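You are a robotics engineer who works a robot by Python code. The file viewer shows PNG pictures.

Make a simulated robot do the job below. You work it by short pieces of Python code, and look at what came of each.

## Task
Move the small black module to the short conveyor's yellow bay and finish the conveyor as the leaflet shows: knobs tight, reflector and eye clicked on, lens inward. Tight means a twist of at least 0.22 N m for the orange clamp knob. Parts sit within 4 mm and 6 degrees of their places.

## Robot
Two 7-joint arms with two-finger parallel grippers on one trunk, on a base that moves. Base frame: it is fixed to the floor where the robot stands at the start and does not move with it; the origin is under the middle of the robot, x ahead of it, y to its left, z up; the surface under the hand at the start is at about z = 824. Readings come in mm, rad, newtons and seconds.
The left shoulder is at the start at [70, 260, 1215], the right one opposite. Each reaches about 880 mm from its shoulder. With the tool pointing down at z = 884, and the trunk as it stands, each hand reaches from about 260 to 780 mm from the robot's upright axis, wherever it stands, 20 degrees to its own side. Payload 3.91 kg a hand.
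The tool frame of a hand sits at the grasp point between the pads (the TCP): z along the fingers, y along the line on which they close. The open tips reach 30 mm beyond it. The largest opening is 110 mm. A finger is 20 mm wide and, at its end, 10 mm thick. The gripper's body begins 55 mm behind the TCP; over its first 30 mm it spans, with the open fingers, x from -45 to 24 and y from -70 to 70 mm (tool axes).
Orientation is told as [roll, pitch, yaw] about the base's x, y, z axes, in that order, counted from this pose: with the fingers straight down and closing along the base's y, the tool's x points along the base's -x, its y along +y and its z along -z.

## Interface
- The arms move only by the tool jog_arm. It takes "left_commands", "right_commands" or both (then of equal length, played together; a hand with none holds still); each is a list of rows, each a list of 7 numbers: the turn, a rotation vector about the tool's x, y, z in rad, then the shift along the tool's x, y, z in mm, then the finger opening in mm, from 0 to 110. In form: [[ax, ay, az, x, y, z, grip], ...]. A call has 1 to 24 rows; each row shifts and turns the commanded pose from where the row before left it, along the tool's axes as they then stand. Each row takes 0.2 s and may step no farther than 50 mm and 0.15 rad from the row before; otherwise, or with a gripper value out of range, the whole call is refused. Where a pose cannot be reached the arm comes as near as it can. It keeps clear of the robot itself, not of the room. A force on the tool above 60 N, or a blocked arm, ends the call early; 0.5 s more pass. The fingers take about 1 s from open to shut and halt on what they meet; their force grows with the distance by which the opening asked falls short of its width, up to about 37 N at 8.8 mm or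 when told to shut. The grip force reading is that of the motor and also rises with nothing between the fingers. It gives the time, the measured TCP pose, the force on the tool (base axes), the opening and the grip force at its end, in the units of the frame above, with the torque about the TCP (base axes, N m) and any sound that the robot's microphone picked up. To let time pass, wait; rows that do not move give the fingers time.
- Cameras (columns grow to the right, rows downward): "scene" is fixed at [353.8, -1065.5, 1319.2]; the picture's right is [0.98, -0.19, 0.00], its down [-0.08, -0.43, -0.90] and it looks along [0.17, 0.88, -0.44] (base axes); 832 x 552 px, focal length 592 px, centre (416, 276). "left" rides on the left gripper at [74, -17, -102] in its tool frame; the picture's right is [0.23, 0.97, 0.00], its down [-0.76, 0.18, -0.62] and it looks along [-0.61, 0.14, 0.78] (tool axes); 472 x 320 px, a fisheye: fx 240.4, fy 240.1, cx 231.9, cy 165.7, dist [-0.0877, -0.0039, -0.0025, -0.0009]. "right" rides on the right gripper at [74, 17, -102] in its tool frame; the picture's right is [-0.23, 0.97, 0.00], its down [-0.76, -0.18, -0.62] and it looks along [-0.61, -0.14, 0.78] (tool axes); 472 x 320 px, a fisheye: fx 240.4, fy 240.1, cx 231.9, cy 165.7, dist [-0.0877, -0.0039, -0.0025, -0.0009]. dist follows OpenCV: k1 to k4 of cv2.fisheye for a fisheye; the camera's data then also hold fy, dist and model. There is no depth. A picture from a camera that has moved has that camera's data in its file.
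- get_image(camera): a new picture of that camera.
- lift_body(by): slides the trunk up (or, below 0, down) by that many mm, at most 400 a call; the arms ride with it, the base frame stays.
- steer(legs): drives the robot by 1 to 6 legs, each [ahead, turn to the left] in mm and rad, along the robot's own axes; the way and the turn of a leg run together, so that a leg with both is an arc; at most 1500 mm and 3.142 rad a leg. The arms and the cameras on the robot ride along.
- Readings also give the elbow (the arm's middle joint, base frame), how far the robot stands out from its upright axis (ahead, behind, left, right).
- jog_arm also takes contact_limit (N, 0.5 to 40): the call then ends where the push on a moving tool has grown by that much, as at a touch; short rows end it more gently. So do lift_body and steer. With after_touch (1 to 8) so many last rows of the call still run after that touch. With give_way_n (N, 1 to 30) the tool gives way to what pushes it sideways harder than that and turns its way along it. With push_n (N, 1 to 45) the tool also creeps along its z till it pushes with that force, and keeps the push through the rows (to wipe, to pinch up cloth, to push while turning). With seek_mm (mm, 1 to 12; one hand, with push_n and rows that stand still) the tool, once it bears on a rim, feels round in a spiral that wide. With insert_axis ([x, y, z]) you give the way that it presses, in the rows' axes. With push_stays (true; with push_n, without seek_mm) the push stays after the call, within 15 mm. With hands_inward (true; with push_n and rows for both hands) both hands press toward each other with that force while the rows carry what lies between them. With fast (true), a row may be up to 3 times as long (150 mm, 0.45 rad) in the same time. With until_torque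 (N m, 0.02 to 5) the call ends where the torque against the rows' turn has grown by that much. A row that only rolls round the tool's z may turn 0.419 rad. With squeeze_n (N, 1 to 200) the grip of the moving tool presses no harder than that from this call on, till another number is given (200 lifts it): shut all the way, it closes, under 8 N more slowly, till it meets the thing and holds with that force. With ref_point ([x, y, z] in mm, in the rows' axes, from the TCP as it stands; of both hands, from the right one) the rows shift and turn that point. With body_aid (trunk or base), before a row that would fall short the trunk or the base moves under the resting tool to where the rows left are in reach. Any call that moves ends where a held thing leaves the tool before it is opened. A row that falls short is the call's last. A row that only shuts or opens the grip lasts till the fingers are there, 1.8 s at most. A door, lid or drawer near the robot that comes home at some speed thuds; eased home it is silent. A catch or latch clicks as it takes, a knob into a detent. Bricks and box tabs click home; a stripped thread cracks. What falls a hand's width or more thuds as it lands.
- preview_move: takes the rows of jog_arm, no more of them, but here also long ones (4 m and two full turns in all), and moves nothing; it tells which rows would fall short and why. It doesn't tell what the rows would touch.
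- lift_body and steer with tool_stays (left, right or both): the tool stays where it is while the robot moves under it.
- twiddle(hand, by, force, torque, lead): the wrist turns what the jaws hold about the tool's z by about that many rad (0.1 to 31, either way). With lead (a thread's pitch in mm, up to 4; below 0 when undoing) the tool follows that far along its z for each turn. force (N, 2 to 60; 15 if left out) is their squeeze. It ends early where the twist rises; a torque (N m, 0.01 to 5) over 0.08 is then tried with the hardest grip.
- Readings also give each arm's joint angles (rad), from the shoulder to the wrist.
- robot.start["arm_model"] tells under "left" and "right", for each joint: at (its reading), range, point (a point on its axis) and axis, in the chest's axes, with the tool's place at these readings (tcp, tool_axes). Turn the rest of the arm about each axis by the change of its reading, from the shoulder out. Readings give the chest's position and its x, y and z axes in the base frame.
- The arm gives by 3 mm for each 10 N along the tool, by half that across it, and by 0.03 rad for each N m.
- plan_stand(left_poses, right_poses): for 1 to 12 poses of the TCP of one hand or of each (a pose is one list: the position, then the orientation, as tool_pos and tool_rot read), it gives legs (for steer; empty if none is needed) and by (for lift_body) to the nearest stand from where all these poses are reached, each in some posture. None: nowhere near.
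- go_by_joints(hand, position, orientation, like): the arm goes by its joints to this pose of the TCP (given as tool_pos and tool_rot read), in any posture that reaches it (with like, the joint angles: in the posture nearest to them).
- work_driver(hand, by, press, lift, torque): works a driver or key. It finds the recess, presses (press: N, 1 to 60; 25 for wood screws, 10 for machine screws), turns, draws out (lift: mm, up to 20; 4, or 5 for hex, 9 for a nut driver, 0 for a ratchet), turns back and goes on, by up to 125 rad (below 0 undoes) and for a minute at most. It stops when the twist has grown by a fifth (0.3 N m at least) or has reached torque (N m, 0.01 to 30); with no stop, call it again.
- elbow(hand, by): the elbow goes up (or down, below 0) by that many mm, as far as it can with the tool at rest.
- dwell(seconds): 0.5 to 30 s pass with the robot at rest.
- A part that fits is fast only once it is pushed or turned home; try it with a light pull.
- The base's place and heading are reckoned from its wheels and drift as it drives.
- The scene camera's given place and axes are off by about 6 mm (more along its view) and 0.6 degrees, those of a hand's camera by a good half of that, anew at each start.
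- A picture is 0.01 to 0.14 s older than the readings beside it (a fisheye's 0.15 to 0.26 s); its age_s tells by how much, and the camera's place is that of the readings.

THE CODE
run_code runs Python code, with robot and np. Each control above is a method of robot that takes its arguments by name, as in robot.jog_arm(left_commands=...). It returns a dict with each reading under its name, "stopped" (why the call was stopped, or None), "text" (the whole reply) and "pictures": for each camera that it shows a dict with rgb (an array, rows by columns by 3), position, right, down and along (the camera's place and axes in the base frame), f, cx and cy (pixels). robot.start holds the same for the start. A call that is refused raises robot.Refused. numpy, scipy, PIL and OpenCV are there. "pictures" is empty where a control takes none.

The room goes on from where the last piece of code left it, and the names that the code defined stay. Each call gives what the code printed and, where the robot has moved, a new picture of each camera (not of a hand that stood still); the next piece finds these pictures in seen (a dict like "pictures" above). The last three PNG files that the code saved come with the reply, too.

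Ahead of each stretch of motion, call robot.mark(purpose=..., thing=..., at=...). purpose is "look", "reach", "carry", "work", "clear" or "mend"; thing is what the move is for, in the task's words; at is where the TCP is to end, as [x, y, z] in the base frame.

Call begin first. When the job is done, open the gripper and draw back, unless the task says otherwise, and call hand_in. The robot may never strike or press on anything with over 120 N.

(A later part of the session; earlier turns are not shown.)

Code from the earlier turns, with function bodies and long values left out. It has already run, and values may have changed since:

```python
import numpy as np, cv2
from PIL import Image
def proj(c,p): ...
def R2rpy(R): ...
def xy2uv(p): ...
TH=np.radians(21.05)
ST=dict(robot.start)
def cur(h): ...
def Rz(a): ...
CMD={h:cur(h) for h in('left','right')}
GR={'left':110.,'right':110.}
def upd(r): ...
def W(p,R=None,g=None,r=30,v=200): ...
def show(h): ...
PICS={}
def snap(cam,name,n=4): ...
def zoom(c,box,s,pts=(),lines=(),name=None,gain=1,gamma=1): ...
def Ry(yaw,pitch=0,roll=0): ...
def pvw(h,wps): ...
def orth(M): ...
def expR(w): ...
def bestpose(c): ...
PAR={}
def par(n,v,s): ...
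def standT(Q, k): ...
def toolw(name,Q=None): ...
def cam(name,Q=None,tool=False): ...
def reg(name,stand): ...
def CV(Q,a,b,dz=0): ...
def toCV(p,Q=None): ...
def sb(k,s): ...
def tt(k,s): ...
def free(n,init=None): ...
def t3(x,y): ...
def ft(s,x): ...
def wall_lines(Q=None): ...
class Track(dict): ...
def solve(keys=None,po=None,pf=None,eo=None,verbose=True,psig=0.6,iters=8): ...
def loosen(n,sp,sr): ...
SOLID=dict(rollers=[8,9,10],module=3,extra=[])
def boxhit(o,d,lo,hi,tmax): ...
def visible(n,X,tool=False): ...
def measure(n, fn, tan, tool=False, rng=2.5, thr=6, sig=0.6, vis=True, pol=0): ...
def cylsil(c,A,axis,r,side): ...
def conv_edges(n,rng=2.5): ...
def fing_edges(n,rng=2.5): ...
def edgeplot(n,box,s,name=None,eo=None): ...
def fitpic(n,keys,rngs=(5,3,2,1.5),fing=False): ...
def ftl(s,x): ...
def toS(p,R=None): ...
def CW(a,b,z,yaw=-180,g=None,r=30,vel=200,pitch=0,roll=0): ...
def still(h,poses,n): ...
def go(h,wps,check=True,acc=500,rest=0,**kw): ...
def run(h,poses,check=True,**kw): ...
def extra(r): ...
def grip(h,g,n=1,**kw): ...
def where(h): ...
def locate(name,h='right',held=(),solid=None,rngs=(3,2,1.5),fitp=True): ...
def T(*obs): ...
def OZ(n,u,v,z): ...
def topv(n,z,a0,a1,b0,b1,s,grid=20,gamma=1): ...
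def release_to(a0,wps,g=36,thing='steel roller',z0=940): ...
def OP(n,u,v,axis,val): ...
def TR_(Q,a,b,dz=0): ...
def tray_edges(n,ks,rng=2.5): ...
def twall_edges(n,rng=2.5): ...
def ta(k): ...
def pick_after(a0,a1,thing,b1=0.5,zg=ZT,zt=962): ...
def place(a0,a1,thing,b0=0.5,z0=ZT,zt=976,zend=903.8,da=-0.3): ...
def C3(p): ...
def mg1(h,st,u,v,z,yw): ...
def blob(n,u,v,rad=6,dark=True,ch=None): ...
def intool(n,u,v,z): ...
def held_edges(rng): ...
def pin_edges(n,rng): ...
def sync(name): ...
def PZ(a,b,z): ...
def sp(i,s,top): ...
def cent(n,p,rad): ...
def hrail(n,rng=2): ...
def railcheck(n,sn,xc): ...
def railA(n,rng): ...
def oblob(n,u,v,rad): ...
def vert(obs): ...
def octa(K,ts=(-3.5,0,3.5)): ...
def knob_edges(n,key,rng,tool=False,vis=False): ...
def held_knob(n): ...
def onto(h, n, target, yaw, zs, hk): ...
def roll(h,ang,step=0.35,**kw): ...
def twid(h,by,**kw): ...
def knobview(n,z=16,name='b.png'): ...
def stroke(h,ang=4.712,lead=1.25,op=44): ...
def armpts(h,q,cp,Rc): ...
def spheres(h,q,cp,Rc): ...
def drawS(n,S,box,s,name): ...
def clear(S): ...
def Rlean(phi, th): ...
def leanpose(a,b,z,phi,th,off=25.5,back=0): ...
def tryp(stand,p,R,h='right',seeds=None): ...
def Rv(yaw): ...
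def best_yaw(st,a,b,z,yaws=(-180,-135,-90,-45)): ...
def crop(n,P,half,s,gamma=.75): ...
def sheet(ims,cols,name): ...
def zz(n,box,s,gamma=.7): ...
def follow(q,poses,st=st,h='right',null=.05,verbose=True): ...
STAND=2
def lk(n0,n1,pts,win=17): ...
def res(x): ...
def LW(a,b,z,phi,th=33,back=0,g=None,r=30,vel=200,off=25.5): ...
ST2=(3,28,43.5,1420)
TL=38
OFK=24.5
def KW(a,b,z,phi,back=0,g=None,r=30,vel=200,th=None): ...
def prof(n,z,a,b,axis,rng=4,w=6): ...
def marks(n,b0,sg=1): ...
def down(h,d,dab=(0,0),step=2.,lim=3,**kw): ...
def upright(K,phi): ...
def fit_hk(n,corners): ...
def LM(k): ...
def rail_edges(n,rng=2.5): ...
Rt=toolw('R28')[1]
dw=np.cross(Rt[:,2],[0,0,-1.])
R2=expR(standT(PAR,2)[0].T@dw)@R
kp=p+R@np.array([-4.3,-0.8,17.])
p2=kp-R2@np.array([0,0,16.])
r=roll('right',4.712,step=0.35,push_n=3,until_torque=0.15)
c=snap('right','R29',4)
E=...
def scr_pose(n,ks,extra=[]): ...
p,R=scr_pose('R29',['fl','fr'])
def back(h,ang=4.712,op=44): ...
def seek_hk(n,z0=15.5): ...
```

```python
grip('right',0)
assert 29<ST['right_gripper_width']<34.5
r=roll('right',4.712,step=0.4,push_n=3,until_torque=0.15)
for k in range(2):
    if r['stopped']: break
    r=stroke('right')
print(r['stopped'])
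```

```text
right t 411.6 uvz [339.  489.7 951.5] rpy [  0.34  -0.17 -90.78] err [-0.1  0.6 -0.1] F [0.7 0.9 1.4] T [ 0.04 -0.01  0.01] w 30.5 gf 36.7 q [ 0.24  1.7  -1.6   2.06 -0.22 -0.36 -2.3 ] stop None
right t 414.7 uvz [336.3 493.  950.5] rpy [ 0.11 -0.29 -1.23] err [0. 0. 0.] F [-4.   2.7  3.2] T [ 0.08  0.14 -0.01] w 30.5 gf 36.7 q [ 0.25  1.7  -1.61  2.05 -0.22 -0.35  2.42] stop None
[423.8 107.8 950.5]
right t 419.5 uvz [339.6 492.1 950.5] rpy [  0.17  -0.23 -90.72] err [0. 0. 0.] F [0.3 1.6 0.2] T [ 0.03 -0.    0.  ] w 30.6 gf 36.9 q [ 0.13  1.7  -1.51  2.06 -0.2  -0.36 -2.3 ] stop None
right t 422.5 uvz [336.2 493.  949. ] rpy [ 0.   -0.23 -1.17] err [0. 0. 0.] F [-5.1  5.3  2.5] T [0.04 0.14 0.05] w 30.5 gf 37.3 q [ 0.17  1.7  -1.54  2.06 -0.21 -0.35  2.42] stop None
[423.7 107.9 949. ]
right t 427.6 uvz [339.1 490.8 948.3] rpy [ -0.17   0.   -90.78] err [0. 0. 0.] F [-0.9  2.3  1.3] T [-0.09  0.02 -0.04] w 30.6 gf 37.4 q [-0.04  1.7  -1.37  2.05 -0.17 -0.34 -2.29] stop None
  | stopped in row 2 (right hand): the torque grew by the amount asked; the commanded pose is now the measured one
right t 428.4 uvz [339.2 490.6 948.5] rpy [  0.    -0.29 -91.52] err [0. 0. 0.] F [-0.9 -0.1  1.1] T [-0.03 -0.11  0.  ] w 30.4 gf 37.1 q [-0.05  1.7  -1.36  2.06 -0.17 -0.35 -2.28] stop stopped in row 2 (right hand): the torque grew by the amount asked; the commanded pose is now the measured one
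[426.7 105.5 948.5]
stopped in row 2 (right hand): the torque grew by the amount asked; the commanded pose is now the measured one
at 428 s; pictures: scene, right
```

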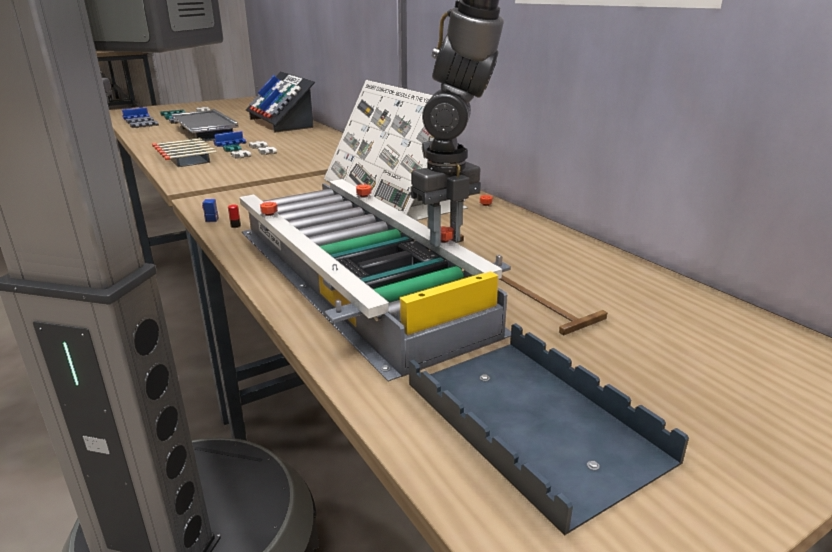

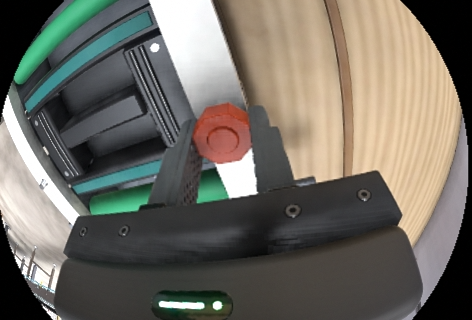

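```python
r=roll('right',4.712,step=0.3,push_n=3,until_torque=0.15); print(r['stopped'], ST['right_ft_torque'])
```

```text
| stopped in row 5 (right hand): the torque grew by the amount asked; the commanded pose is now the measured one
right t 429.7 uvz [338.5 487.6 948.2] rpy [   0.     -0.4  -134.84] err [0. 0. 0.] F [-1.1 -2.7 -0.1] T [ 0.09 -0.02 -0.06] w 30.4 gf 37.2 q [-0.04  1.7  -1.37  2.06 -0.17 -0.35 -1.52] stop stopped in row 5 (right hand): the torque grew by the amount asked; the commanded pose is now the measured one
[426.1 102.5 948.2]
stopped in row 5 (right hand): the torque grew by the amount asked; the commanded pose is now the measured one [0.01, -0.09, -0.06]
at 430 s; pictures: scene, right
```

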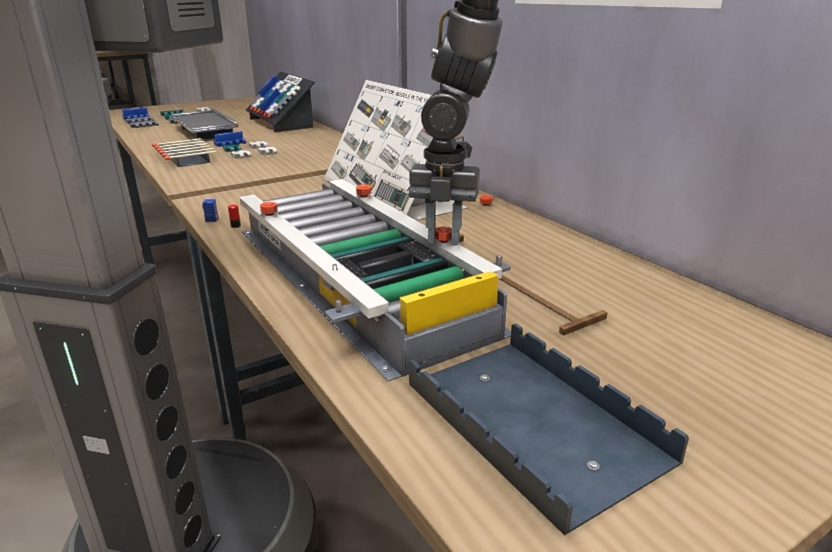

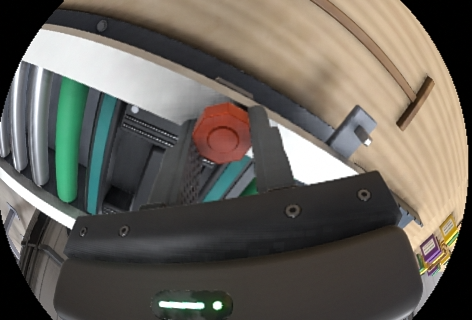

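```python
r=twid('right',15,torque=0.33,lead=1.25); print(r['text'][-260:])
```

```text
| fingers rolled: 10.507 / strokes: 6 / stopped: the twist at the wrist rose to the torque asked for
right t 475.7 uvz [336.5 491.3 948.4] rpy [  0.17   0.17 153.82] err [0. 0. 0.] F [ 0.4 -0.3  0.3] T [-0.01  0.04  0.03] w 47.9 gf 0.1 q [-0.17  1.7  -1.25  2.06 -0.16 -0.36 -0.26] stop the twist at the wrist rose to the torque asked for
[424.  106.2 948.4]
.121]
stands out: [438.0, 284.0, 581.0, 705.0]
chest position: [26.7, 4.9, 1417.4]
chest axes: [[0.4341, 0.9009, 0.0], [-0.9009, 0.4341, 0.0001], [0.0001, 0.0, 1.0]]
fingers rolled: 10.507
strokes: 6
stopped: the twist at the wrist rose to the torque asked for
at 476 s; pictures: scene, right
```

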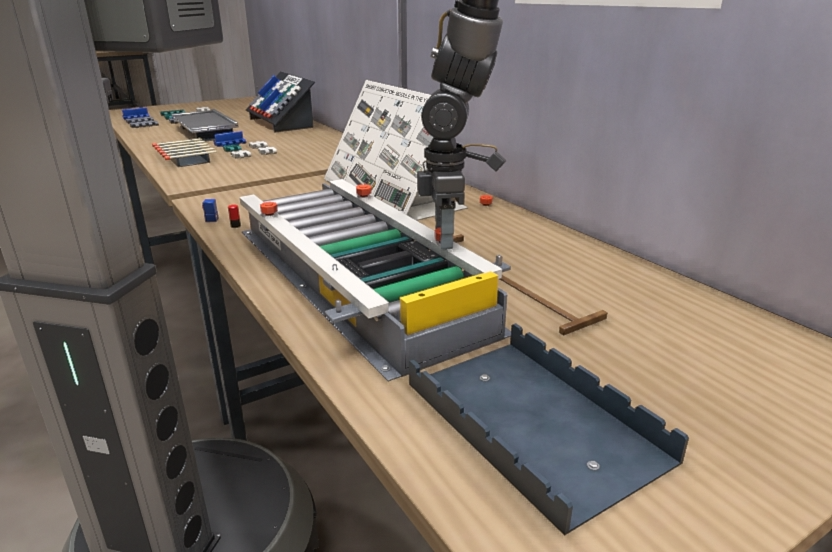

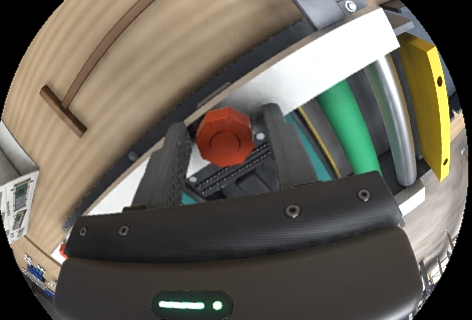

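```python
hk=seek_hk('R31',16)
for n in('R23','R24'):
    par('kk',PAR['kC']+[0,1,0,-1.4,0],[2,2,.1,.8,.05])
    for rng in (3,2,1.5):
        E=knob_edges(n,'kk',rng,vis=False); sd=solve(['kk'],po=[],pf=[],eo=E,verbose=False)
    print(n,PAR['kk'],sd['kk'])
KC2=(86.4,469.3)
CMD['right']=toS(*toolw('R31')); p,R=CMD['right']
wps=[W(p+[0,0,62],None,None,r=25,v=130),LW(KC2[0],KC2[1],829.5,44.2,TL,back=170,g=47,r=70,vel=220,off=OFK),LW(KC2[0],KC2[1],829.5,44.2,TL,back=35,r=10,vel=170,off=OFK),LW(KC2[0],KC2[1],829.5,44.2,TL,vel=55,off=25.5)]
def chk(wps,null=.02):
    Rs,ts=standT(PAR,STAND); P_=[(Rs@CMD['right'][0]+ts,Rs@CMD['right'][1])]
    for w in wps: P_.append((Rs@w['p']+ts,P_[-1][1] if w['R'] is None else Rs@w['R']))
    q=follow(np.array(ST['right_joint angles']),P_,st=ST2,null=null); pvw('right',wps); return q
chk(wps)
```

```text
R31 knob in tool [-2.907 -0.285 -0.019 14.034 15.785] good edges 16
R23 [ 86.113 470.276   0.765 836.573  15.765] [0.473 0.127 0.03  0.581 0.046]
R24 [ 85.46  468.107   0.766 836.678  15.764] [0.474 0.131 0.03  0.58  0.047]
0 [ 424.2  106.1 1009.9] [-0.15  1.87 -1.27  2.2  -0.15 -0.33 -0.23] err 0.0 margin 0.32(j4) {'wall': 326, 'leaf': 322, 'table': 192}
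1 [169.9 383.5 982.8] [ 0.23  1.28 -0.73  1.61 -0.4  -0.3  -1.68] err 0.0 margin 0.33(j4) {'wall': 104, 'leaf': 51, 'table': 180}
2 [111.9 443.  876.4] [ 0.49  0.89 -0.83  0.98 -0.4  -0.13 -2.  ] err 0.0 margin 0.95(j4) {'wall': 44, 'leaf': 26, 'table': 74}
3 [ 97.3 458.  849.6] [ 0.58  0.77 -0.89  0.71 -0.39 -0.02 -2.08] err 0.0 margin 0.68(j4) {'wall': 29, 'leaf': 46, 'table': 47}
19 rows: every row is in reach
at 476 s; pictures: scene, a.png
```

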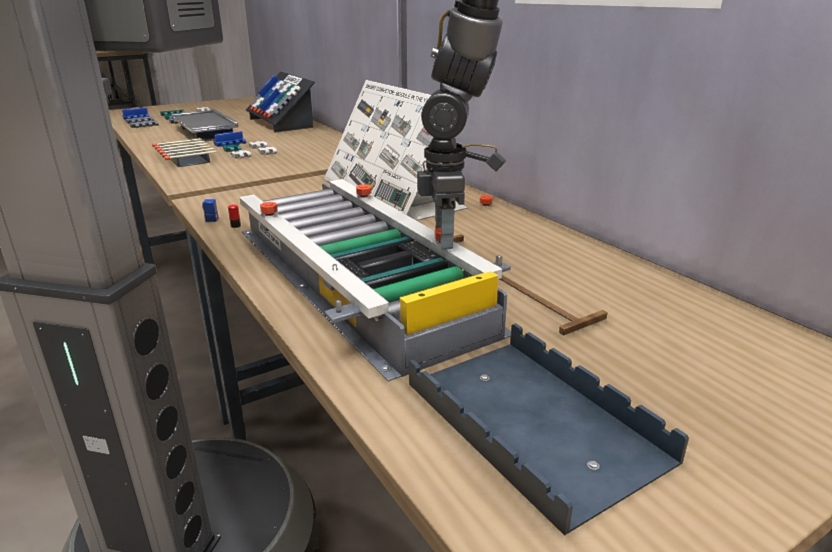

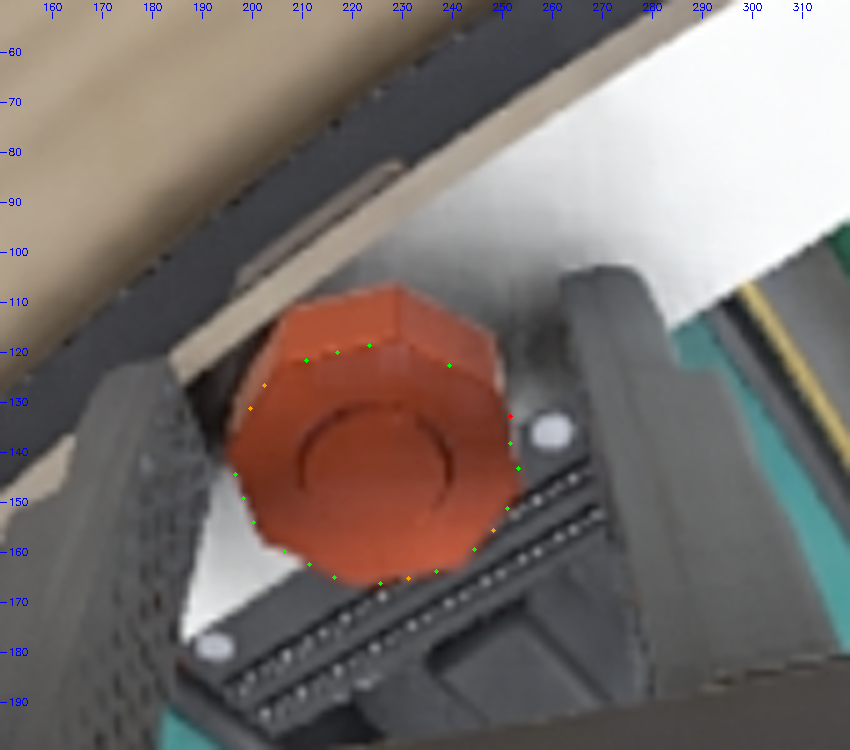

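```python
wps[1]=LW(KC2[0]+25,KC2[1],824,44.2,TL,back=170,g=47,r=70,vel=220,off=OFK)
wps[2]=LW(KC2[0]+1,KC2[1],830,44.2,TL,back=35,r=10,vel=170,off=OFK)
wps[3]=LW(KC2[0],KC2[1],830,44.2,TL,vel=55,off=26)
chk(wps)
robot.mark(purpose='reach',thing='orange clamp knob',at=wps[-1]['p'].round(0).tolist())
r=go('right',wps,rest=2)
def shot(n,held=[]):
    c=snap('right',n,4); reg(n,STAND); c['held']=list(held); c['solid']=dict(SOLID); c['cmd']=CMD['right']; return c
def lean_knob(n,start,rngs=(4,3,2,1.5)):
    par('kk',start,[3,3,.1,2.5,.05])
    for rng in rngs:
        E=knob_edges(n,'kk',rng,vis=False); sd=solve(['kk'],po=[],pf=[],eo=E,verbose=False)
    p,R=toolw(n); kt=R.T@(PZ(PAR['kk'][0],PAR['kk'][1],PAR['kk'][3]-7)-p); print(PAR['kk'],sd['kk'],'in tool',kt.round(2),'up',(R.T@[0,0,1]).round(3))
    edgeplot(n,(150,50,320,200),5,'a.png',eo=E); return kt
shot('R32'); kt=lean_knob('R32',[86,469.5,.77,836.5,15.75])
```

```text
0 [ 424.2  106.1 1009.9] [-0.15  1.87 -1.27  2.2  -0.15 -0.33 -0.23] err 0.0 margin 0.32(j4) {'wall': 326, 'leaf': 322, 'table': 192}
1 [194.9 383.5 977.3] [ 0.19  1.32 -0.77  1.6  -0.32 -0.24 -1.68] err 0.0 margin 0.33(j4) {'wall': 104, 'leaf': 73, 'table': 174}
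2 [112.9 443.  876.9] [ 0.49  0.9  -0.85  0.98 -0.39 -0.13 -1.98] err 0.0 margin 0.95(j4) {'wall': 44, 'leaf': 32, 'table': 74}
3 [ 97.6 457.8 850.5] [ 0.59  0.78 -0.91  0.72 -0.38 -0.02 -2.06] err 0.0 margin 0.69(j4) {'wall': 29, 'leaf': 46, 'table': 48}
20 rows: every row is in reach
right t 480.2 uvz [ 16.  849.8 850.8] rpy [   0.17   37.99 -136.5 ] err [-0.9  0.6  0.3] F [-0.2 -0.3 -0.1] T [-0.01 -0.01  0.02] w 47.2 gf 0.0 q [ 0.58  0.79 -0.9   0.75 -0.39 -0.03 -2.05] stop None
[ 86.246 470.402   0.77  836.006  15.748] [0.17  0.091 0.022 0.676 0.049] in tool [-0.76  1.06 26.94] up [ 0.616  0.002 -0.788]
at 480 s; pictures: scene, right, a.png
```

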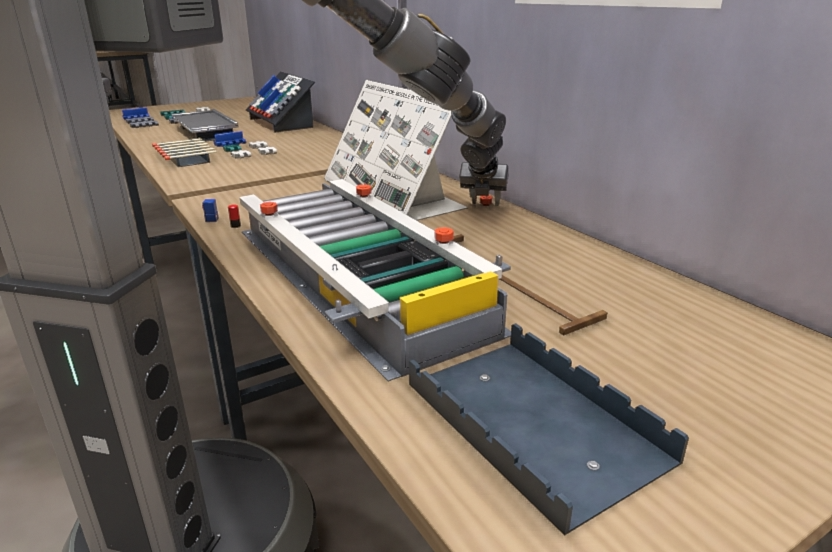

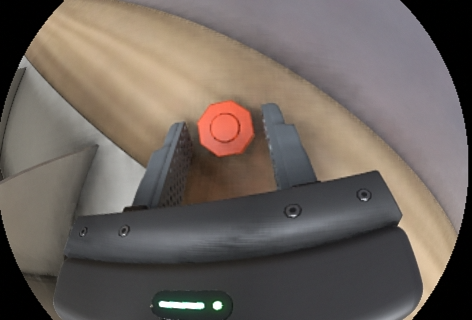

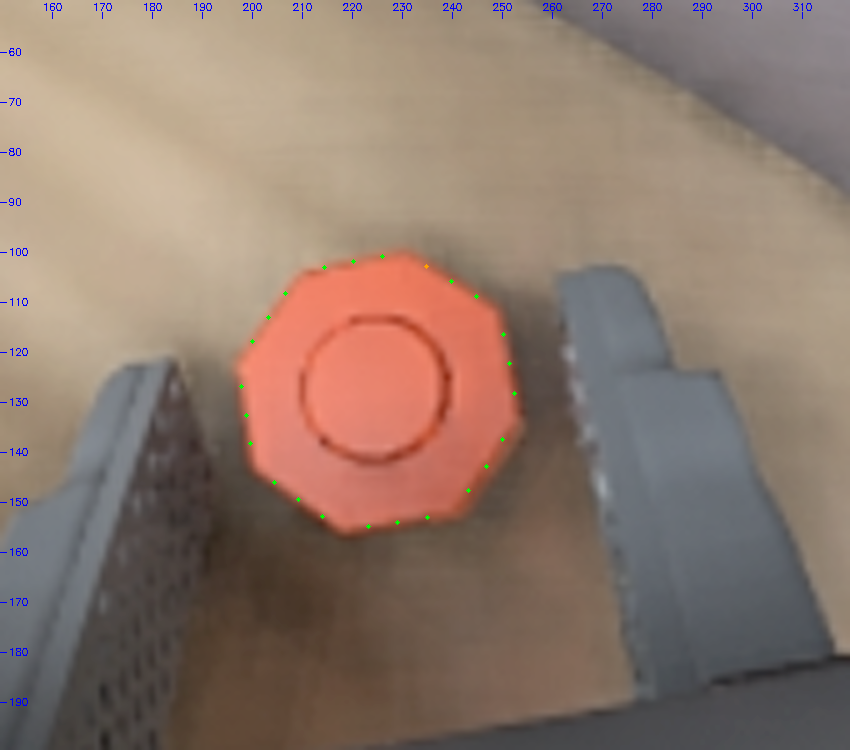

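```python
p,R=CMD['right']; p2=p+R@np.array([0,1.0,1.0])
r=run('right',[(p2,R,43),(p2,R,0),(p2,R,0),(p2,R,0)],check=False)
shot('R33'); KT=lean_knob('R33',PAR['kk'].copy())
p,R=CMD['right']
for phi in(75,85,95):
    wps=[W(p+[0,0,6]-R[:,2]*10,None,None,r=5,v=60),KW(KC2[0]+22,KC2[1],832,46,back=130,r=50,vel=170),KW(330,130,1010,70,r=120,vel=220),KW(423.5,-101,937.5,phi,back=55,vel=220)]
    print(phi); chk(wps+[KW(423.5,-101,931,phi),CW(425,-102,954,phi-180)])
```

```text
right t 481.5 uvz [ 16.1 849.8 849.4] rpy [   0.     37.99 -136.73] err [-1.1 -0.5 -0.3] F [ 0.6 -0.   1.4] T [-0.02  0.02 -0.02] w 30.6 gf 37.5 q [ 0.58  0.79 -0.9   0.74 -0.39 -0.03 -2.06] stop None
[ 85.628 469.333   0.774 835.377  15.746] [0.192 0.096 0.024 0.704 0.049] in tool [-0.46 -0.38 26.33] up [ 0.615  0.001 -0.788]
75
0 [102.1 454.5 863.6] [ 0.56  0.83 -0.9   0.83 -0.39 -0.07 -2.02] err 0.0 margin 0.69(j4) {'wall': 29, 'leaf': 50, 'table': 49}
1 [177.6 403.  955.5] [ 0.29  1.23 -0.8   1.46 -0.37 -0.19 -1.77] err 0.0 margin 0.91(j4) {'wall': 39, 'leaf': 36, 'table': 72}
2 [ 345.   124.9 1031. ] [-0.41  1.78 -1.41  2.13  0.84  0.02 -2.18] err 0.0 margin 0.39(j4) {'wall': 116, 'leaf': 84, 'table': 162}
3 [ 471.6 -113.5 1001.9] [-0.76  1.28 -1.83  1.88  1.45  0.22 -2.62] err 0.0 margin 0.02(j5) {'wall': 326, 'leaf': 313, 'table': 199}
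4 [ 438.9 -104.7  952. ] [-0.69  1.24 -1.71  1.86  1.28  0.14 -2.62] err 0.0 margin 0.04(j5) {'wall': 426, 'leaf': 457, 'table': 149}
5 [ 425. -102.  954.] [-0.49  1.39 -1.66  2.33  0.83 -0.75 -2.74] err 0.0 margin 0.18(j4) {'wall': 379, 'leaf': 428, 'table': 155}
27 rows: every row is in reach
85
0 [102.1 454.5 863.6] [ 0.56  0.83 -0.9   0.83 -0.39 -0.07 -2.02] err 0.0 margin 0.69(j4) {'wall': 29, 'leaf': 50, 'table': 49}
1 [177.6 403.  955.5] [ 0.29  1.23 -0.8   1.46 -0.37 -0.19 -1.77] err 0.0 margin 0.91(j4) {'wall': 39, 'leaf': 36, 'table': 72}
2 [ 345.   124.9 1031. ] [-0.41  1.78 -1.41  2.13  0.84  0.02 -2.18] err 0.0 margin 0.39(j4) {'wall': 116, 'leaf': 84, 'table': 162}
3 [ 473.1 -105.  1001.9] [-0.71  1.36 -1.84  1.87  1.33  0.28 -2.7 ] err 0.0 margin 0.14(j5) {'wall': 325, 'leaf': 312, 'table': 199}
4 [ 439.3 -102.   952. ] [-0.61  1.3  -1.76  1.85  1.18  0.19 -2.7 ] err 0.0 margin 0.16(j5) {'wall': 404, 'leaf': 454, 'table': 149}
5 [ 425. -102.  954.] [-0.45  1.39 -1.7   2.33  0.84 -0.75 -2.91] err 0.0 margin 0.09(j7) {'wall': 378, 'leaf': 435, 'table': 155}
27 rows: every row is in reach
95
0 [102.1 454.5 863.6] [ 0.56  0.83 -0.9   0.83 -0.39 -0.07 -2.02] err 0.0 margin 0.69(j4) {'wall': 29, 'leaf': 50, 'table': 49}
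1 [177.6 403.  955.5] [ 0.29  1.23 -0.8   1.46 -0.37 -0.19 -1.77] err 0.0 margin 0.91(j4) {'wall': 39, 'leaf': 36, 'table': 72}
2 [ 345.   124.9 1031. ] [-0.41  1.78 -1.41  2.13  0.84  0.02 -2.18] err 0.0 margin 0.39(j4) {'wall': 116, 'leaf': 84, 'table': 162}
3 [ 473.   -96.3 1001.9] [-0.66  1.44 -1.82  1.88  1.18  0.33 -2.79] err 0.0 margin 0.21(j7) {'wall': 325, 'leaf': 311, 'table': 199}
4 [439.3 -99.2 952. ] [-0.55  1.36 -1.77  1.86  1.04  0.24 -2.81] err 0.0 margin 0.20(j7) {'wall': 384, 'leaf': 451, 'table': 149}
5 [ 425. -102.  954.] [-0.43  1.39 -1.72  2.33  0.85 -0.75 -3.  ] err 25.9 margin 0.00(j7) {'wall': 374, 'leaf': 439, 'table': 155}
27 rows: right hand would fall short: row 23, 24 (row 23: joint 3, 7 at its end (1 is at the shoulder); short by 3.0 mm and 0.105 rad; another posture of the arm reaches the last pose; with body_aid the robot looks for a place from which the rows are in reach)
at 482 s; pictures: scene, right, a.png
```

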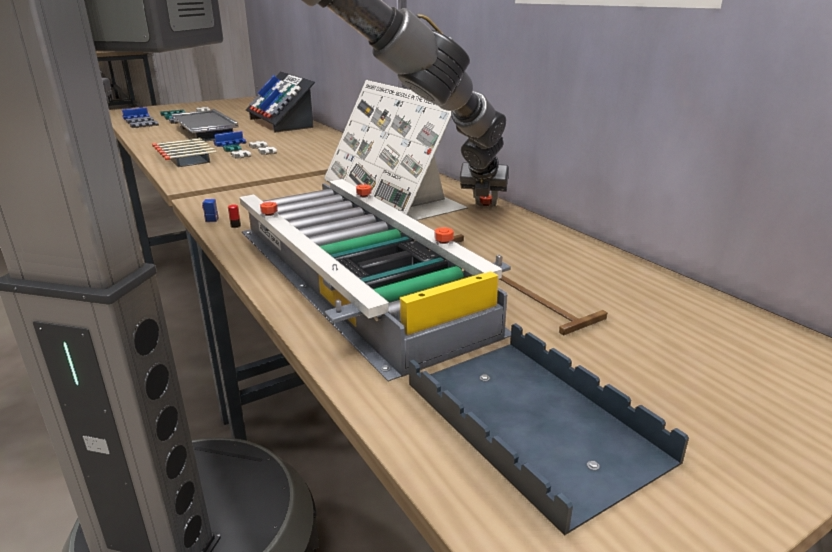

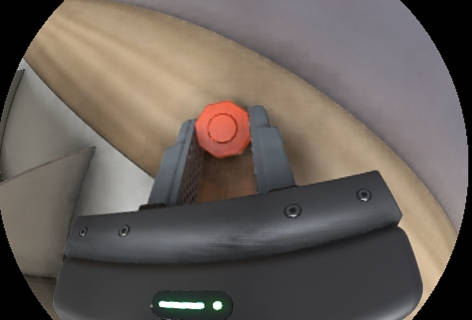

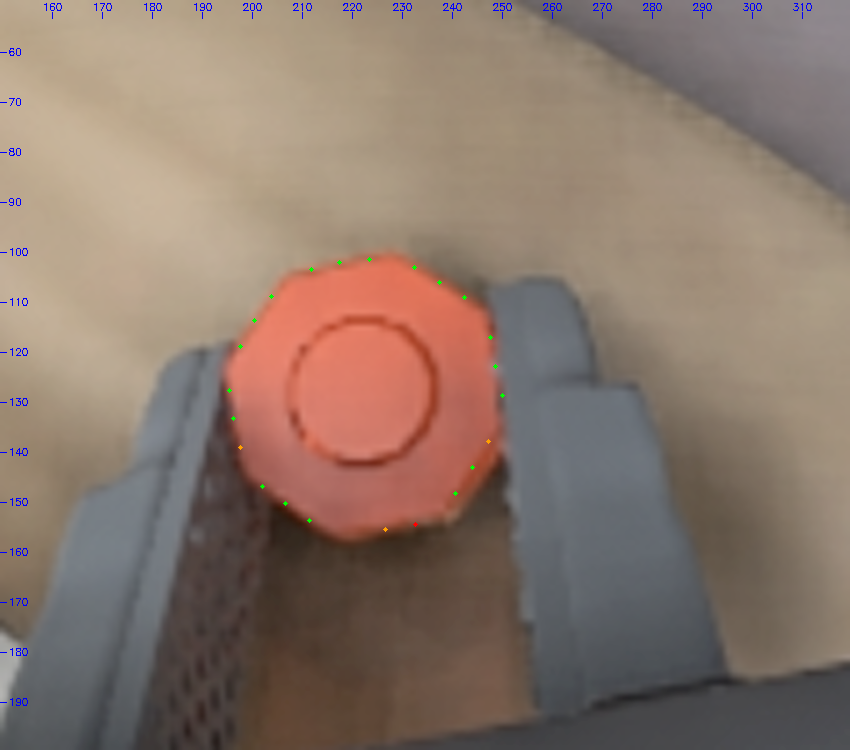

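```python
PH=83
p,R=CMD['right']
wps=[W(p+[0,0,6]-R[:,2]*10,None,None,r=5,v=60),KW(KC2[0]+25,KC2[1],834,46,back=135,r=70,vel=170),KW(428,-101,937.5,PH,back=55,vel=220)]
chk(wps)
robot.mark(purpose='carry',thing='orange clamp knob',at=KW(424,-102,932,PH)['p'].round(0).tolist())
r=go('right',wps,rest=2)
shot('R34',[([-20,-20,8],[20,20,44])])
Image.fromarray(zoom(cam('R34'),(140,20,400,200),4.5,pts=[PZ(425.5,-103.7,923.5)]+[LM(k)(PAR) for k in('fl','fr','nl','nr')],gamma=1.2)).save('a.png'); print(C3(toolw('R34')[0]))
```

```text
0 [102.1 454.5 863.6] [ 0.56  0.83 -0.9   0.83 -0.39 -0.07 -2.02] err 0.0 margin 0.69(j4) {'wall': 29, 'leaf': 50, 'table': 49}
1 [182.9 400.8 961.4] [ 0.27  1.25 -0.79  1.48 -0.36 -0.19 -1.76] err 0.0 margin 0.91(j4) {'wall': 39, 'leaf': 36, 'table': 73}
2 [ 477.4 -106.7 1001.9] [-0.85  1.35 -1.67  1.86  1.32  0.29 -2.68] err 0.0 margin 0.15(j5) {'wall': 145, 'leaf': 96, 'table': 164}
20 rows: every row is in reach
right t 486.0 uvz [ 386.1  277.4 1001.2] rpy [  0.23  38.16 -97.94] err [ 0.3 -0.1 -0.7] F [ 0.4 -0.5 -1.5] T [0.   0.03 0.04] w 30.6 gf 37.3 q [-0.87  1.34 -1.67  1.86  1.34  0.29 -2.68] stop None
[ 478.  -106.8 1001.3]
at 486 s; pictures: scene, right, a.png
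```

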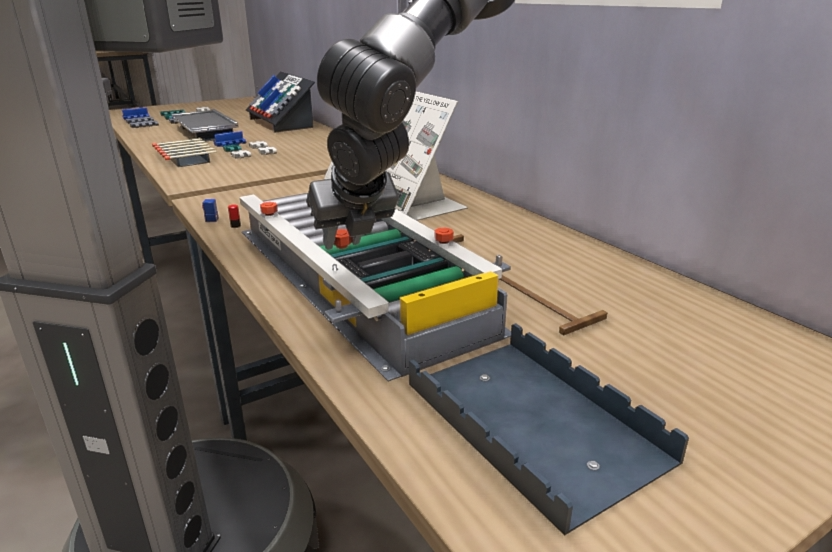

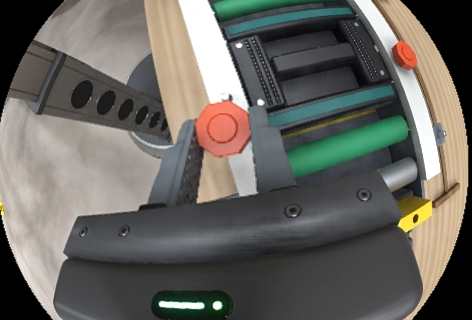

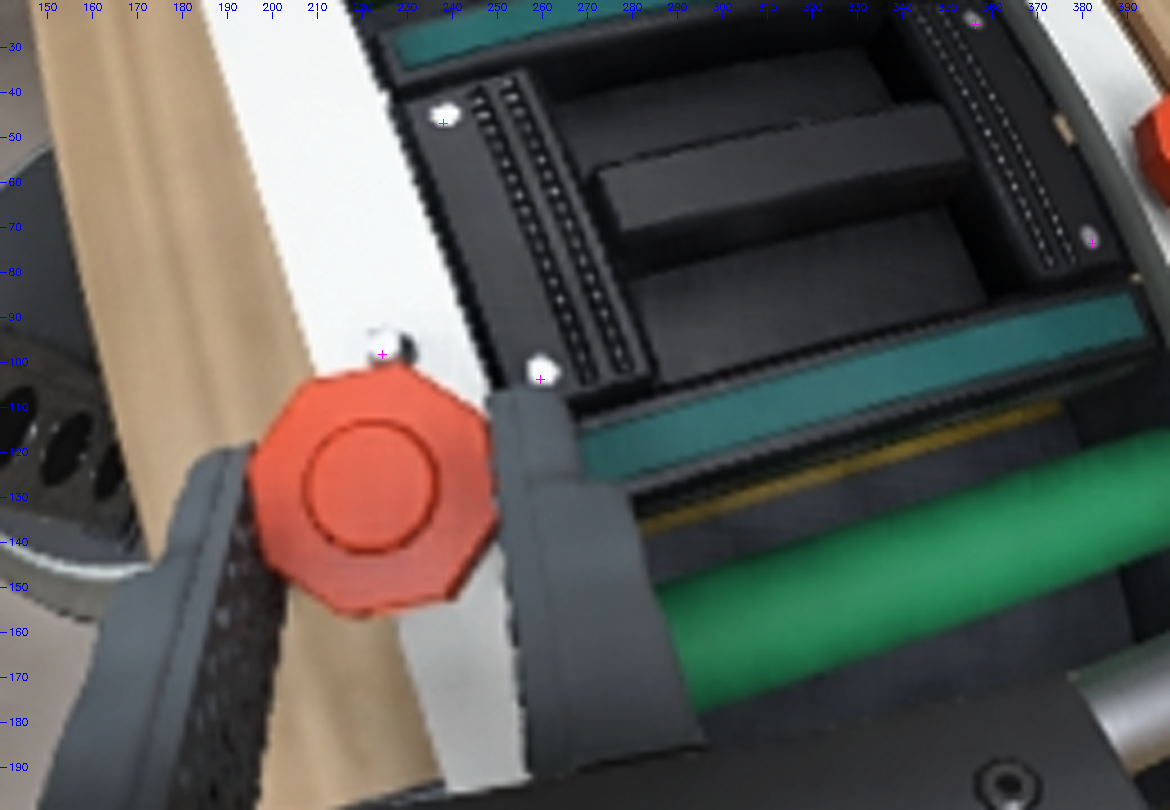

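```python
p,R=scr_pose('R34',['fl','fr','nl','nr'])
Image.fromarray(topv('R34',923.5,405,445,-124,-84,14,grid=5,gamma=3)).save('a.png')
print('knob',C3(p+R@KT))
sync('R34')
wps=[KW(425.5+6,-103.7,951,PH,r=8,vel=100),KW(425.5+.5,-103.7,942,PH,vel=40)]
pvw('right',wps)
```

```text
it 3 n 55 median |r| 0.209 prior 1.7
R34 [ 479.1 -108.3 1001.8] [  0.61  37.87 -96.72] corr [ 1.13 -1.52  0.55] sd [0.62 0.45 0.79] [[0.1, -0.0], [-0.0, -0.1], [-0.2, 0.3], [-0.2, -0.0]]
knob [ 463.4 -106.6  980.7]
4 rows: every row is in reach
at 486 s; pictures: scene, a.png
```

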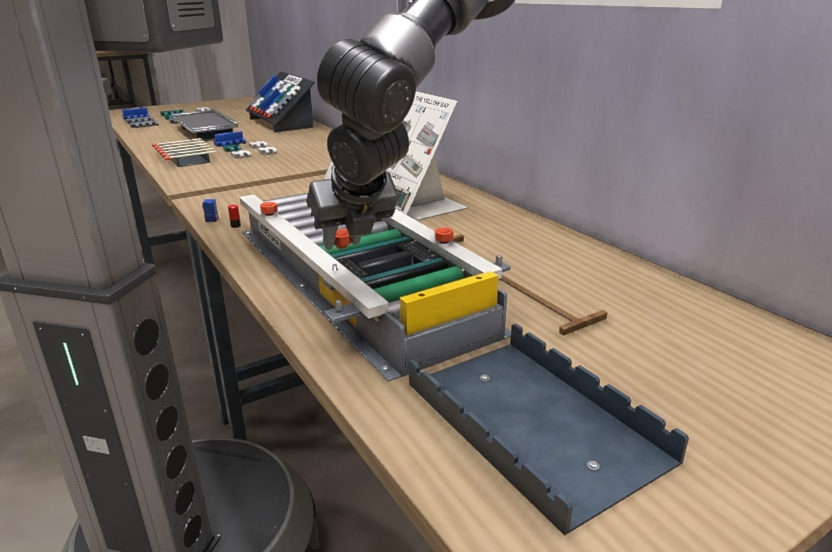

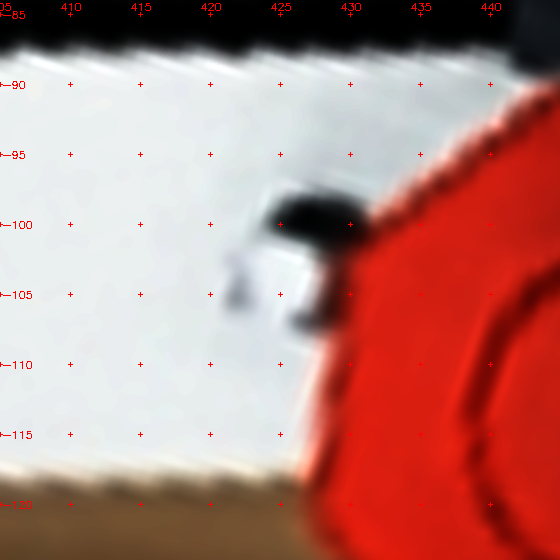

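```python
r=go('right',wps,rest=2)
shot('R35',[([-20,-20,8],[20,20,44])]); PAR['pic_R35']=PAR['pic_R34'].copy()
p,R=scr_pose('R35',['fl','fr','nl']); K=C3(p+R@KT); print('knob',K)
```

```text
right t 487.3 uvz [349.1 281.  962.8] rpy [ -0.34  38.22 -97.83] err [-1.1  1.4 -0.2] F [-0.   0.8 -0.3] T [ 0.01 -0.   -0.02] w 30.6 gf 36.9 q [-0.76  1.31 -1.62  1.89  1.18  0.22 -2.71] stop None
it 3 n 45 median |r| 0.145 prior 2.9
R35 [ 442.2 -106.1  963.1] [  0.25  38.02 -96.48] corr [ 1.31 -2.15  0.33] sd [0.49 0.39 0.68] [[-0.1, 0.1], [-0.2, -0.0], [-0.2, 0.2]]
knob [ 426.4 -104.6  942.1]
at 487 s; pictures: scene, right
```

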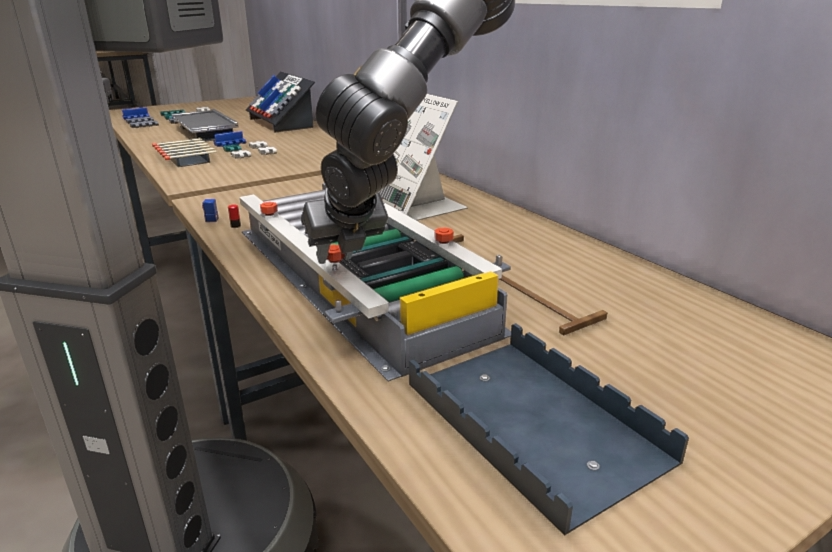

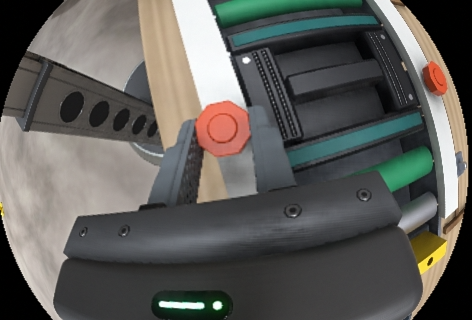

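```python
sync('R35')
r=down('right',13.5,(-1.2,0.9),step=1.5,lim=3)
shot('R36',[([-20,-20,8],[20,20,44])]); PAR['pic_R36']=PAR['pic_R35'].copy()
p,R=scr_pose('R36',['fl','fr','nl']); K=C3(p+R@KT); print('knob',K)
```

```text
| stopped in row 9 (right hand): the force on the tool changed by as much as was asked; the commanded pose now lies on the row's line, as far along as the tool got
right t 489.6 uvz [348.3 281.8 952.4] rpy [ -0.29  38.22 -97.71] err [0. 0. 0.] F [0.1 0.7 0.1] T [ 0.07 -0.05  0.03] w 30.6 gf 37.1 q [-0.75  1.29 -1.61  1.86  1.16  0.21 -2.7 ] stop stopped in row 9 (right hand): the force on the tool changed by as much as was asked; the commanded pose now lies on the row's line, as far along as the tool got
it 3 n 37 median |r| 0.172 prior 3.1
R36 [ 440.5 -106.   951.8] [  0.32  38.06 -96.38] corr [ 1.19 -2.71 -0.8 ] sd [0.46 0.38 0.66] [[0.2, 0.1], [-0.3, -0.1], [-0.2, 0.2]]
knob [ 424.7 -104.5  930.8]
at 490 s; pictures: scene, right
```

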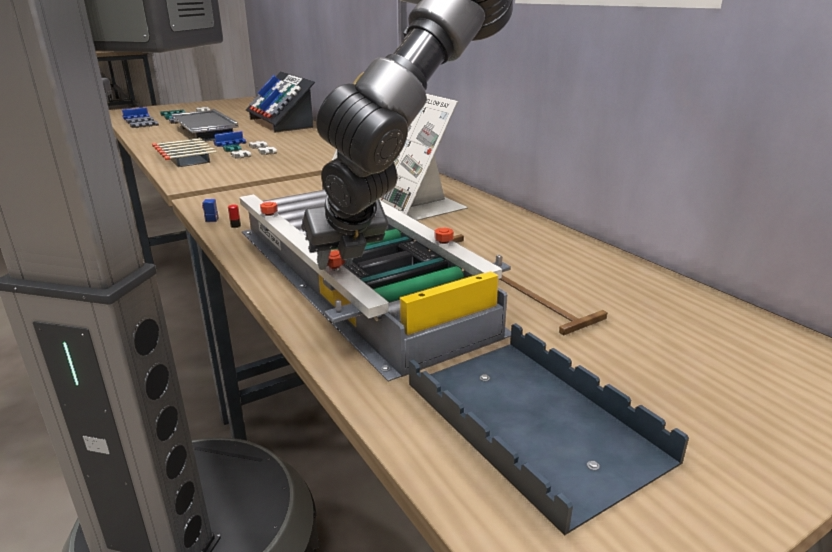

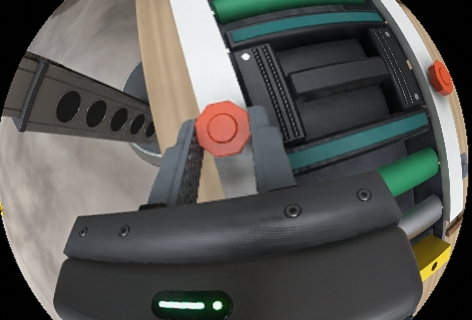

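```python
sync('R36')
def upright(K,phi,da=0):
    ps=[(CMD['right'][0],CMD['right'][1],47)]
    for t in (.08,.25,.45,.65,.83,.95,1,1,1):
        Rw=Rlean(phi,TL*(1-t)); pw=PZ(K[0]+da*t,K[1],K[2])-Rw@(KT*(1-t)+t*np.array([0,0,23.])); ps.append(toS(pw,Rw)+(47,))
    return ps
ps=upright([425.0,-104.2,931.0],83.6,2.0)
robot.mark(purpose='work',thing='orange clamp knob',at=ps[-1][0].round(0).tolist())
r=run('right',ps)
hk=seek_hk('R37',16)
```

```text
right t 491.9 uvz [333.9 284.3 956.5] rpy [ -0.8    0.29 -97.71] err [-1.6  3.4  2.5] F [ 1.2  0.6 -0.7] T [-0.01 -0.02  0.04] w 46.5 gf 0.0 q [-0.6   1.41 -1.54  2.34  0.8  -0.73 -2.87] stop None
R37 knob in tool [-1.148 -1.003  0.004 16.226 15.749] good edges 16
at 492 s; pictures: scene, right, a.png
```

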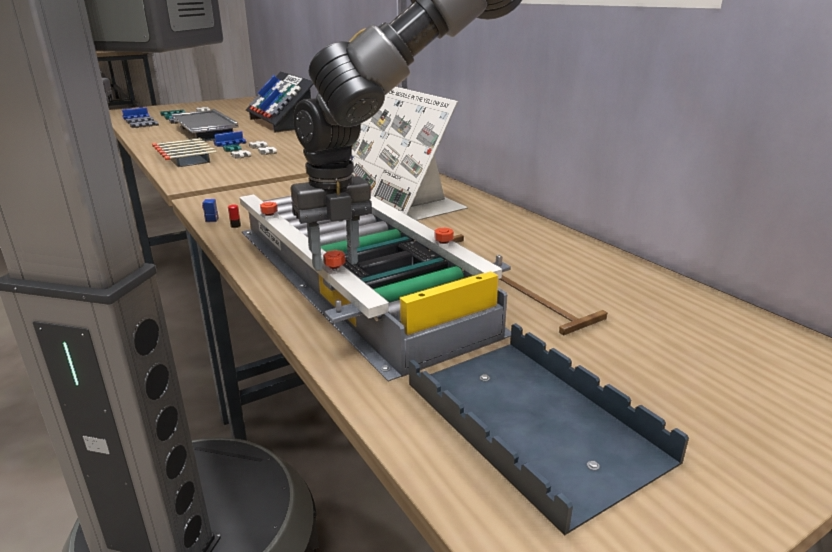

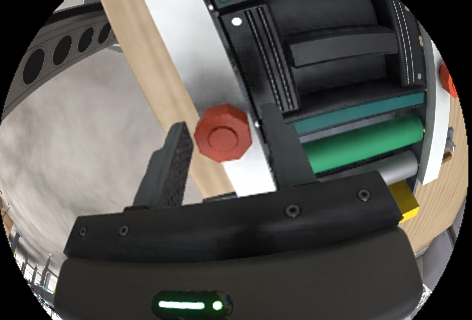

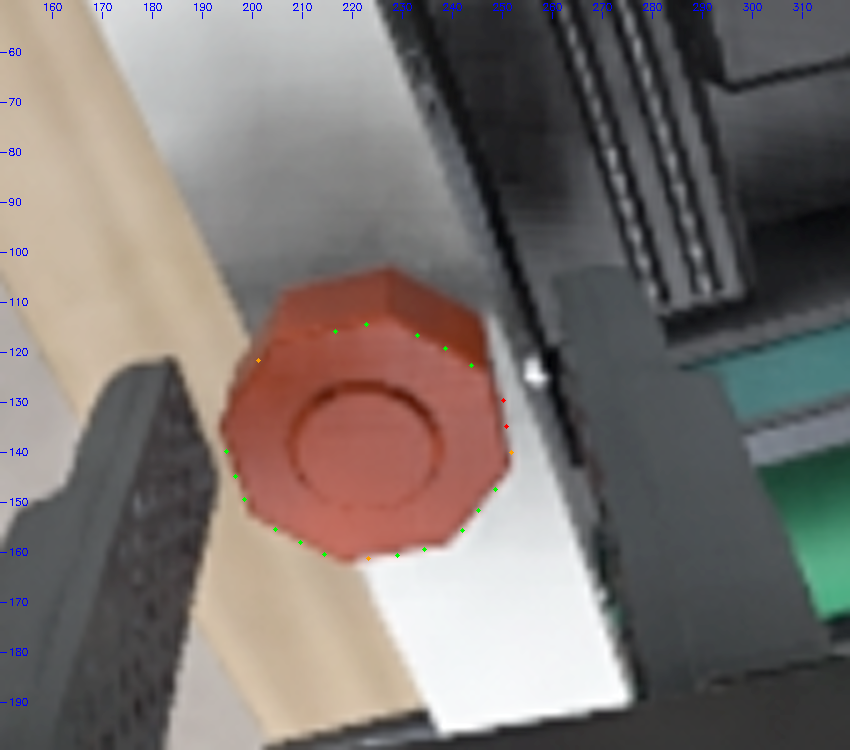

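```python
CMD['right']=toS(*toolw('R37')); p,R=CMD['right']; p2=p+R@np.array([-.4,-.6,0])
r=run('right',[(p2,R,42),(p2,R,0)],check=False)
assert 29<ST['right_gripper_width']<34.5
A=5.498
t=robot.preview_move(right_commands=[[0,0,A/14,0,0,0,0]]*14)['text']; print(t); assert 'every row is in reach' in t
r=roll('right',A,step=0.4,push_n=3,until_torque=0.25)
def stroke2(h,ang,op=44,lim=.25):
    n=int(np.ceil(ang/0.4))
    rows=[[0,0,0,0,0,0,op]]+[[0,0,-ang/n,0,0,0,op]]*n+[[0,0,0,0,0,0,op],[0,0,0,0,0,0,0]]
    t=robot.preview_move(**{h+'_commands':rows})['text']; assert 'every row is in reach' in t,t
    r=robot.jog_arm(**{h+'_commands':rows}); upd(r); extra(r); GR[h]=0; CMD[h]=cur(h); show(h)
    assert not r['stopped'] and 29<ST[h+'_gripper_width']<34.5
    return roll(h,ang,step=0.4,push_n=3,until_torque=lim)
for k in range(3):
    if r['stopped'] or np.linalg.norm(ST['right_force'][:2])>14: break
    r=stroke2('right',A)
print(k,r['stopped'])
```

```text
right t 492.9 uvz [334.5 282.9 956. ] rpy [ -0.92  -0.11 -97.71] err [-0.2 -0.6 -0.2] F [ 0.2 -0.9  0.5] T [-0.01 -0.02  0.02] w 30.6 gf 37.3 q [-0.59  1.42 -1.54  2.34  0.78 -0.74 -2.86] stop None
every row is in reach
right t 496.4 uvz [334.3 283.6 954.5] rpy [  0.11   0.29 -52.85] err [0. 0. 0.] F [-1.   0.8  0.3] T [ 0.49  0.06 -0.01] w 30.6 gf 36.9 q [-0.65  1.4  -1.49  2.34  0.81 -0.73  2.61] stop None
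[ 425.7 -101.6  954.5]
right t 501.1 uvz [335.9 282.6 953.3] rpy [ -0.92  -0.06 -97.48] err [0. 0. 0.] F [-0.3 -1.6  0.2] T [-0.03  0.04  0.01] w 30.6 gf 36.6 q [-0.71  1.41 -1.4   2.33  0.75 -0.74 -2.86] stop None
right t 504.6 uvz [336.1 283.9 952.1] rpy [  0.11   0.   -52.96] err [0. 0. 0.] F [ 1.8 -0.9  4.1] T [0.41 0.08 0.03] w 30.6 gf 35.8 q [-0.74  1.4  -1.37  2.33  0.78 -0.74  2.62] stop None
[ 427.6 -101.2  952.1]
right t 509.9 uvz [334.6 282.7 952.2] rpy [ -0.8    0.06 -97.48] err [0. 0. 0.] F [ 0.3 -1.5 -0.1] T [ 0.    0.01 -0.04] w 30.6 gf 36.9 q [-0.78  1.4  -1.31  2.33  0.73 -0.74 -2.85] stop None
right t 513.4 uvz [334.1 284.5 951.3] rpy [ -0.06   0.06 -53.08] err [0. 0. 0.] F [-1.   0.8  4.4] T [0.36 0.04 0.05] w 30.6 gf 36.8 q [-0.8   1.39 -1.29  2.33  0.75 -0.74  2.63] stop None
[ 425.5 -100.7  951.3]
right t 518.2 uvz [334.5 284.  950.2] rpy [ -0.69   0.06 -97.48] err [0. 0. 0.] F [-1.1 -1.4  0. ] T [-0.01  0.04 -0.06] w 30.6 gf 37.5 q [-0.83  1.4  -1.25  2.33  0.71 -0.74 -2.85] stop None
right t 521.7 uvz [334.3 284.4 949.3] rpy [ -0.06   0.34 -52.96] err [0. 0. 0.] F [-1.  -0.1  2.2] T [0.32 0.02 0.  ] w 30.6 gf 37.4 q [-0.84  1.39 -1.23  2.32  0.72 -0.74  2.64] stop None
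[ 425.7 -100.7  949.3]
2 None
at 522 s; pictures: scene, right
```

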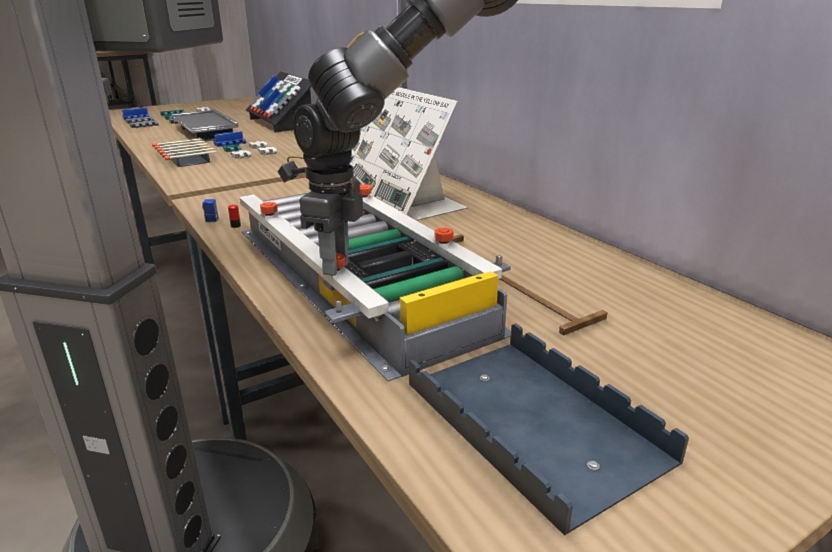

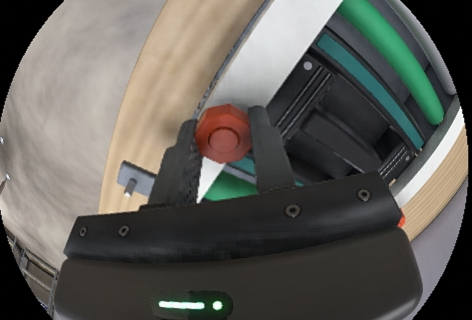

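```python
shot('R38',[([-20,-20,8],[20,20,44])])
r=twid('right',15,torque=0.33,lead=1.25); print(r['text'][-200:])
hk=seek_hk('R39',15)
```

```text
| fingers rolled: 3.194 / strokes: 4 / stopped: the twist at the wrist rose to the torque asked for
right t 553.0 uvz [332.6 282.8 948.6] rpy [  0.57  -0.57 103.34] err [0. 0. 0.] F [-0.   0.4  0.2] T [ 0.04 -0.01 -0.04] w 48.1 gf 0.0 q [-0.87  1.39 -1.2   2.32  0.69 -0.74 -0.07] stop the twist at the wrist rose to the torque asked for
[ 424.1 -102.4  948.6]
[27.2, 5.5, 1417.6]
chest axes: [[0.4341, 0.9009, -0.0001], [-0.9009, 0.4341, 0.0001], [0.0001, 0.0, 1.0]]
fingers rolled: 3.194
strokes: 4
stopped: the twist at the wrist rose to the torque asked for
R39 knob in tool [-2.791 -0.045 -0.022 14.582 15.764] good edges 15
at 553 s; pictures: scene, right, a.png
```

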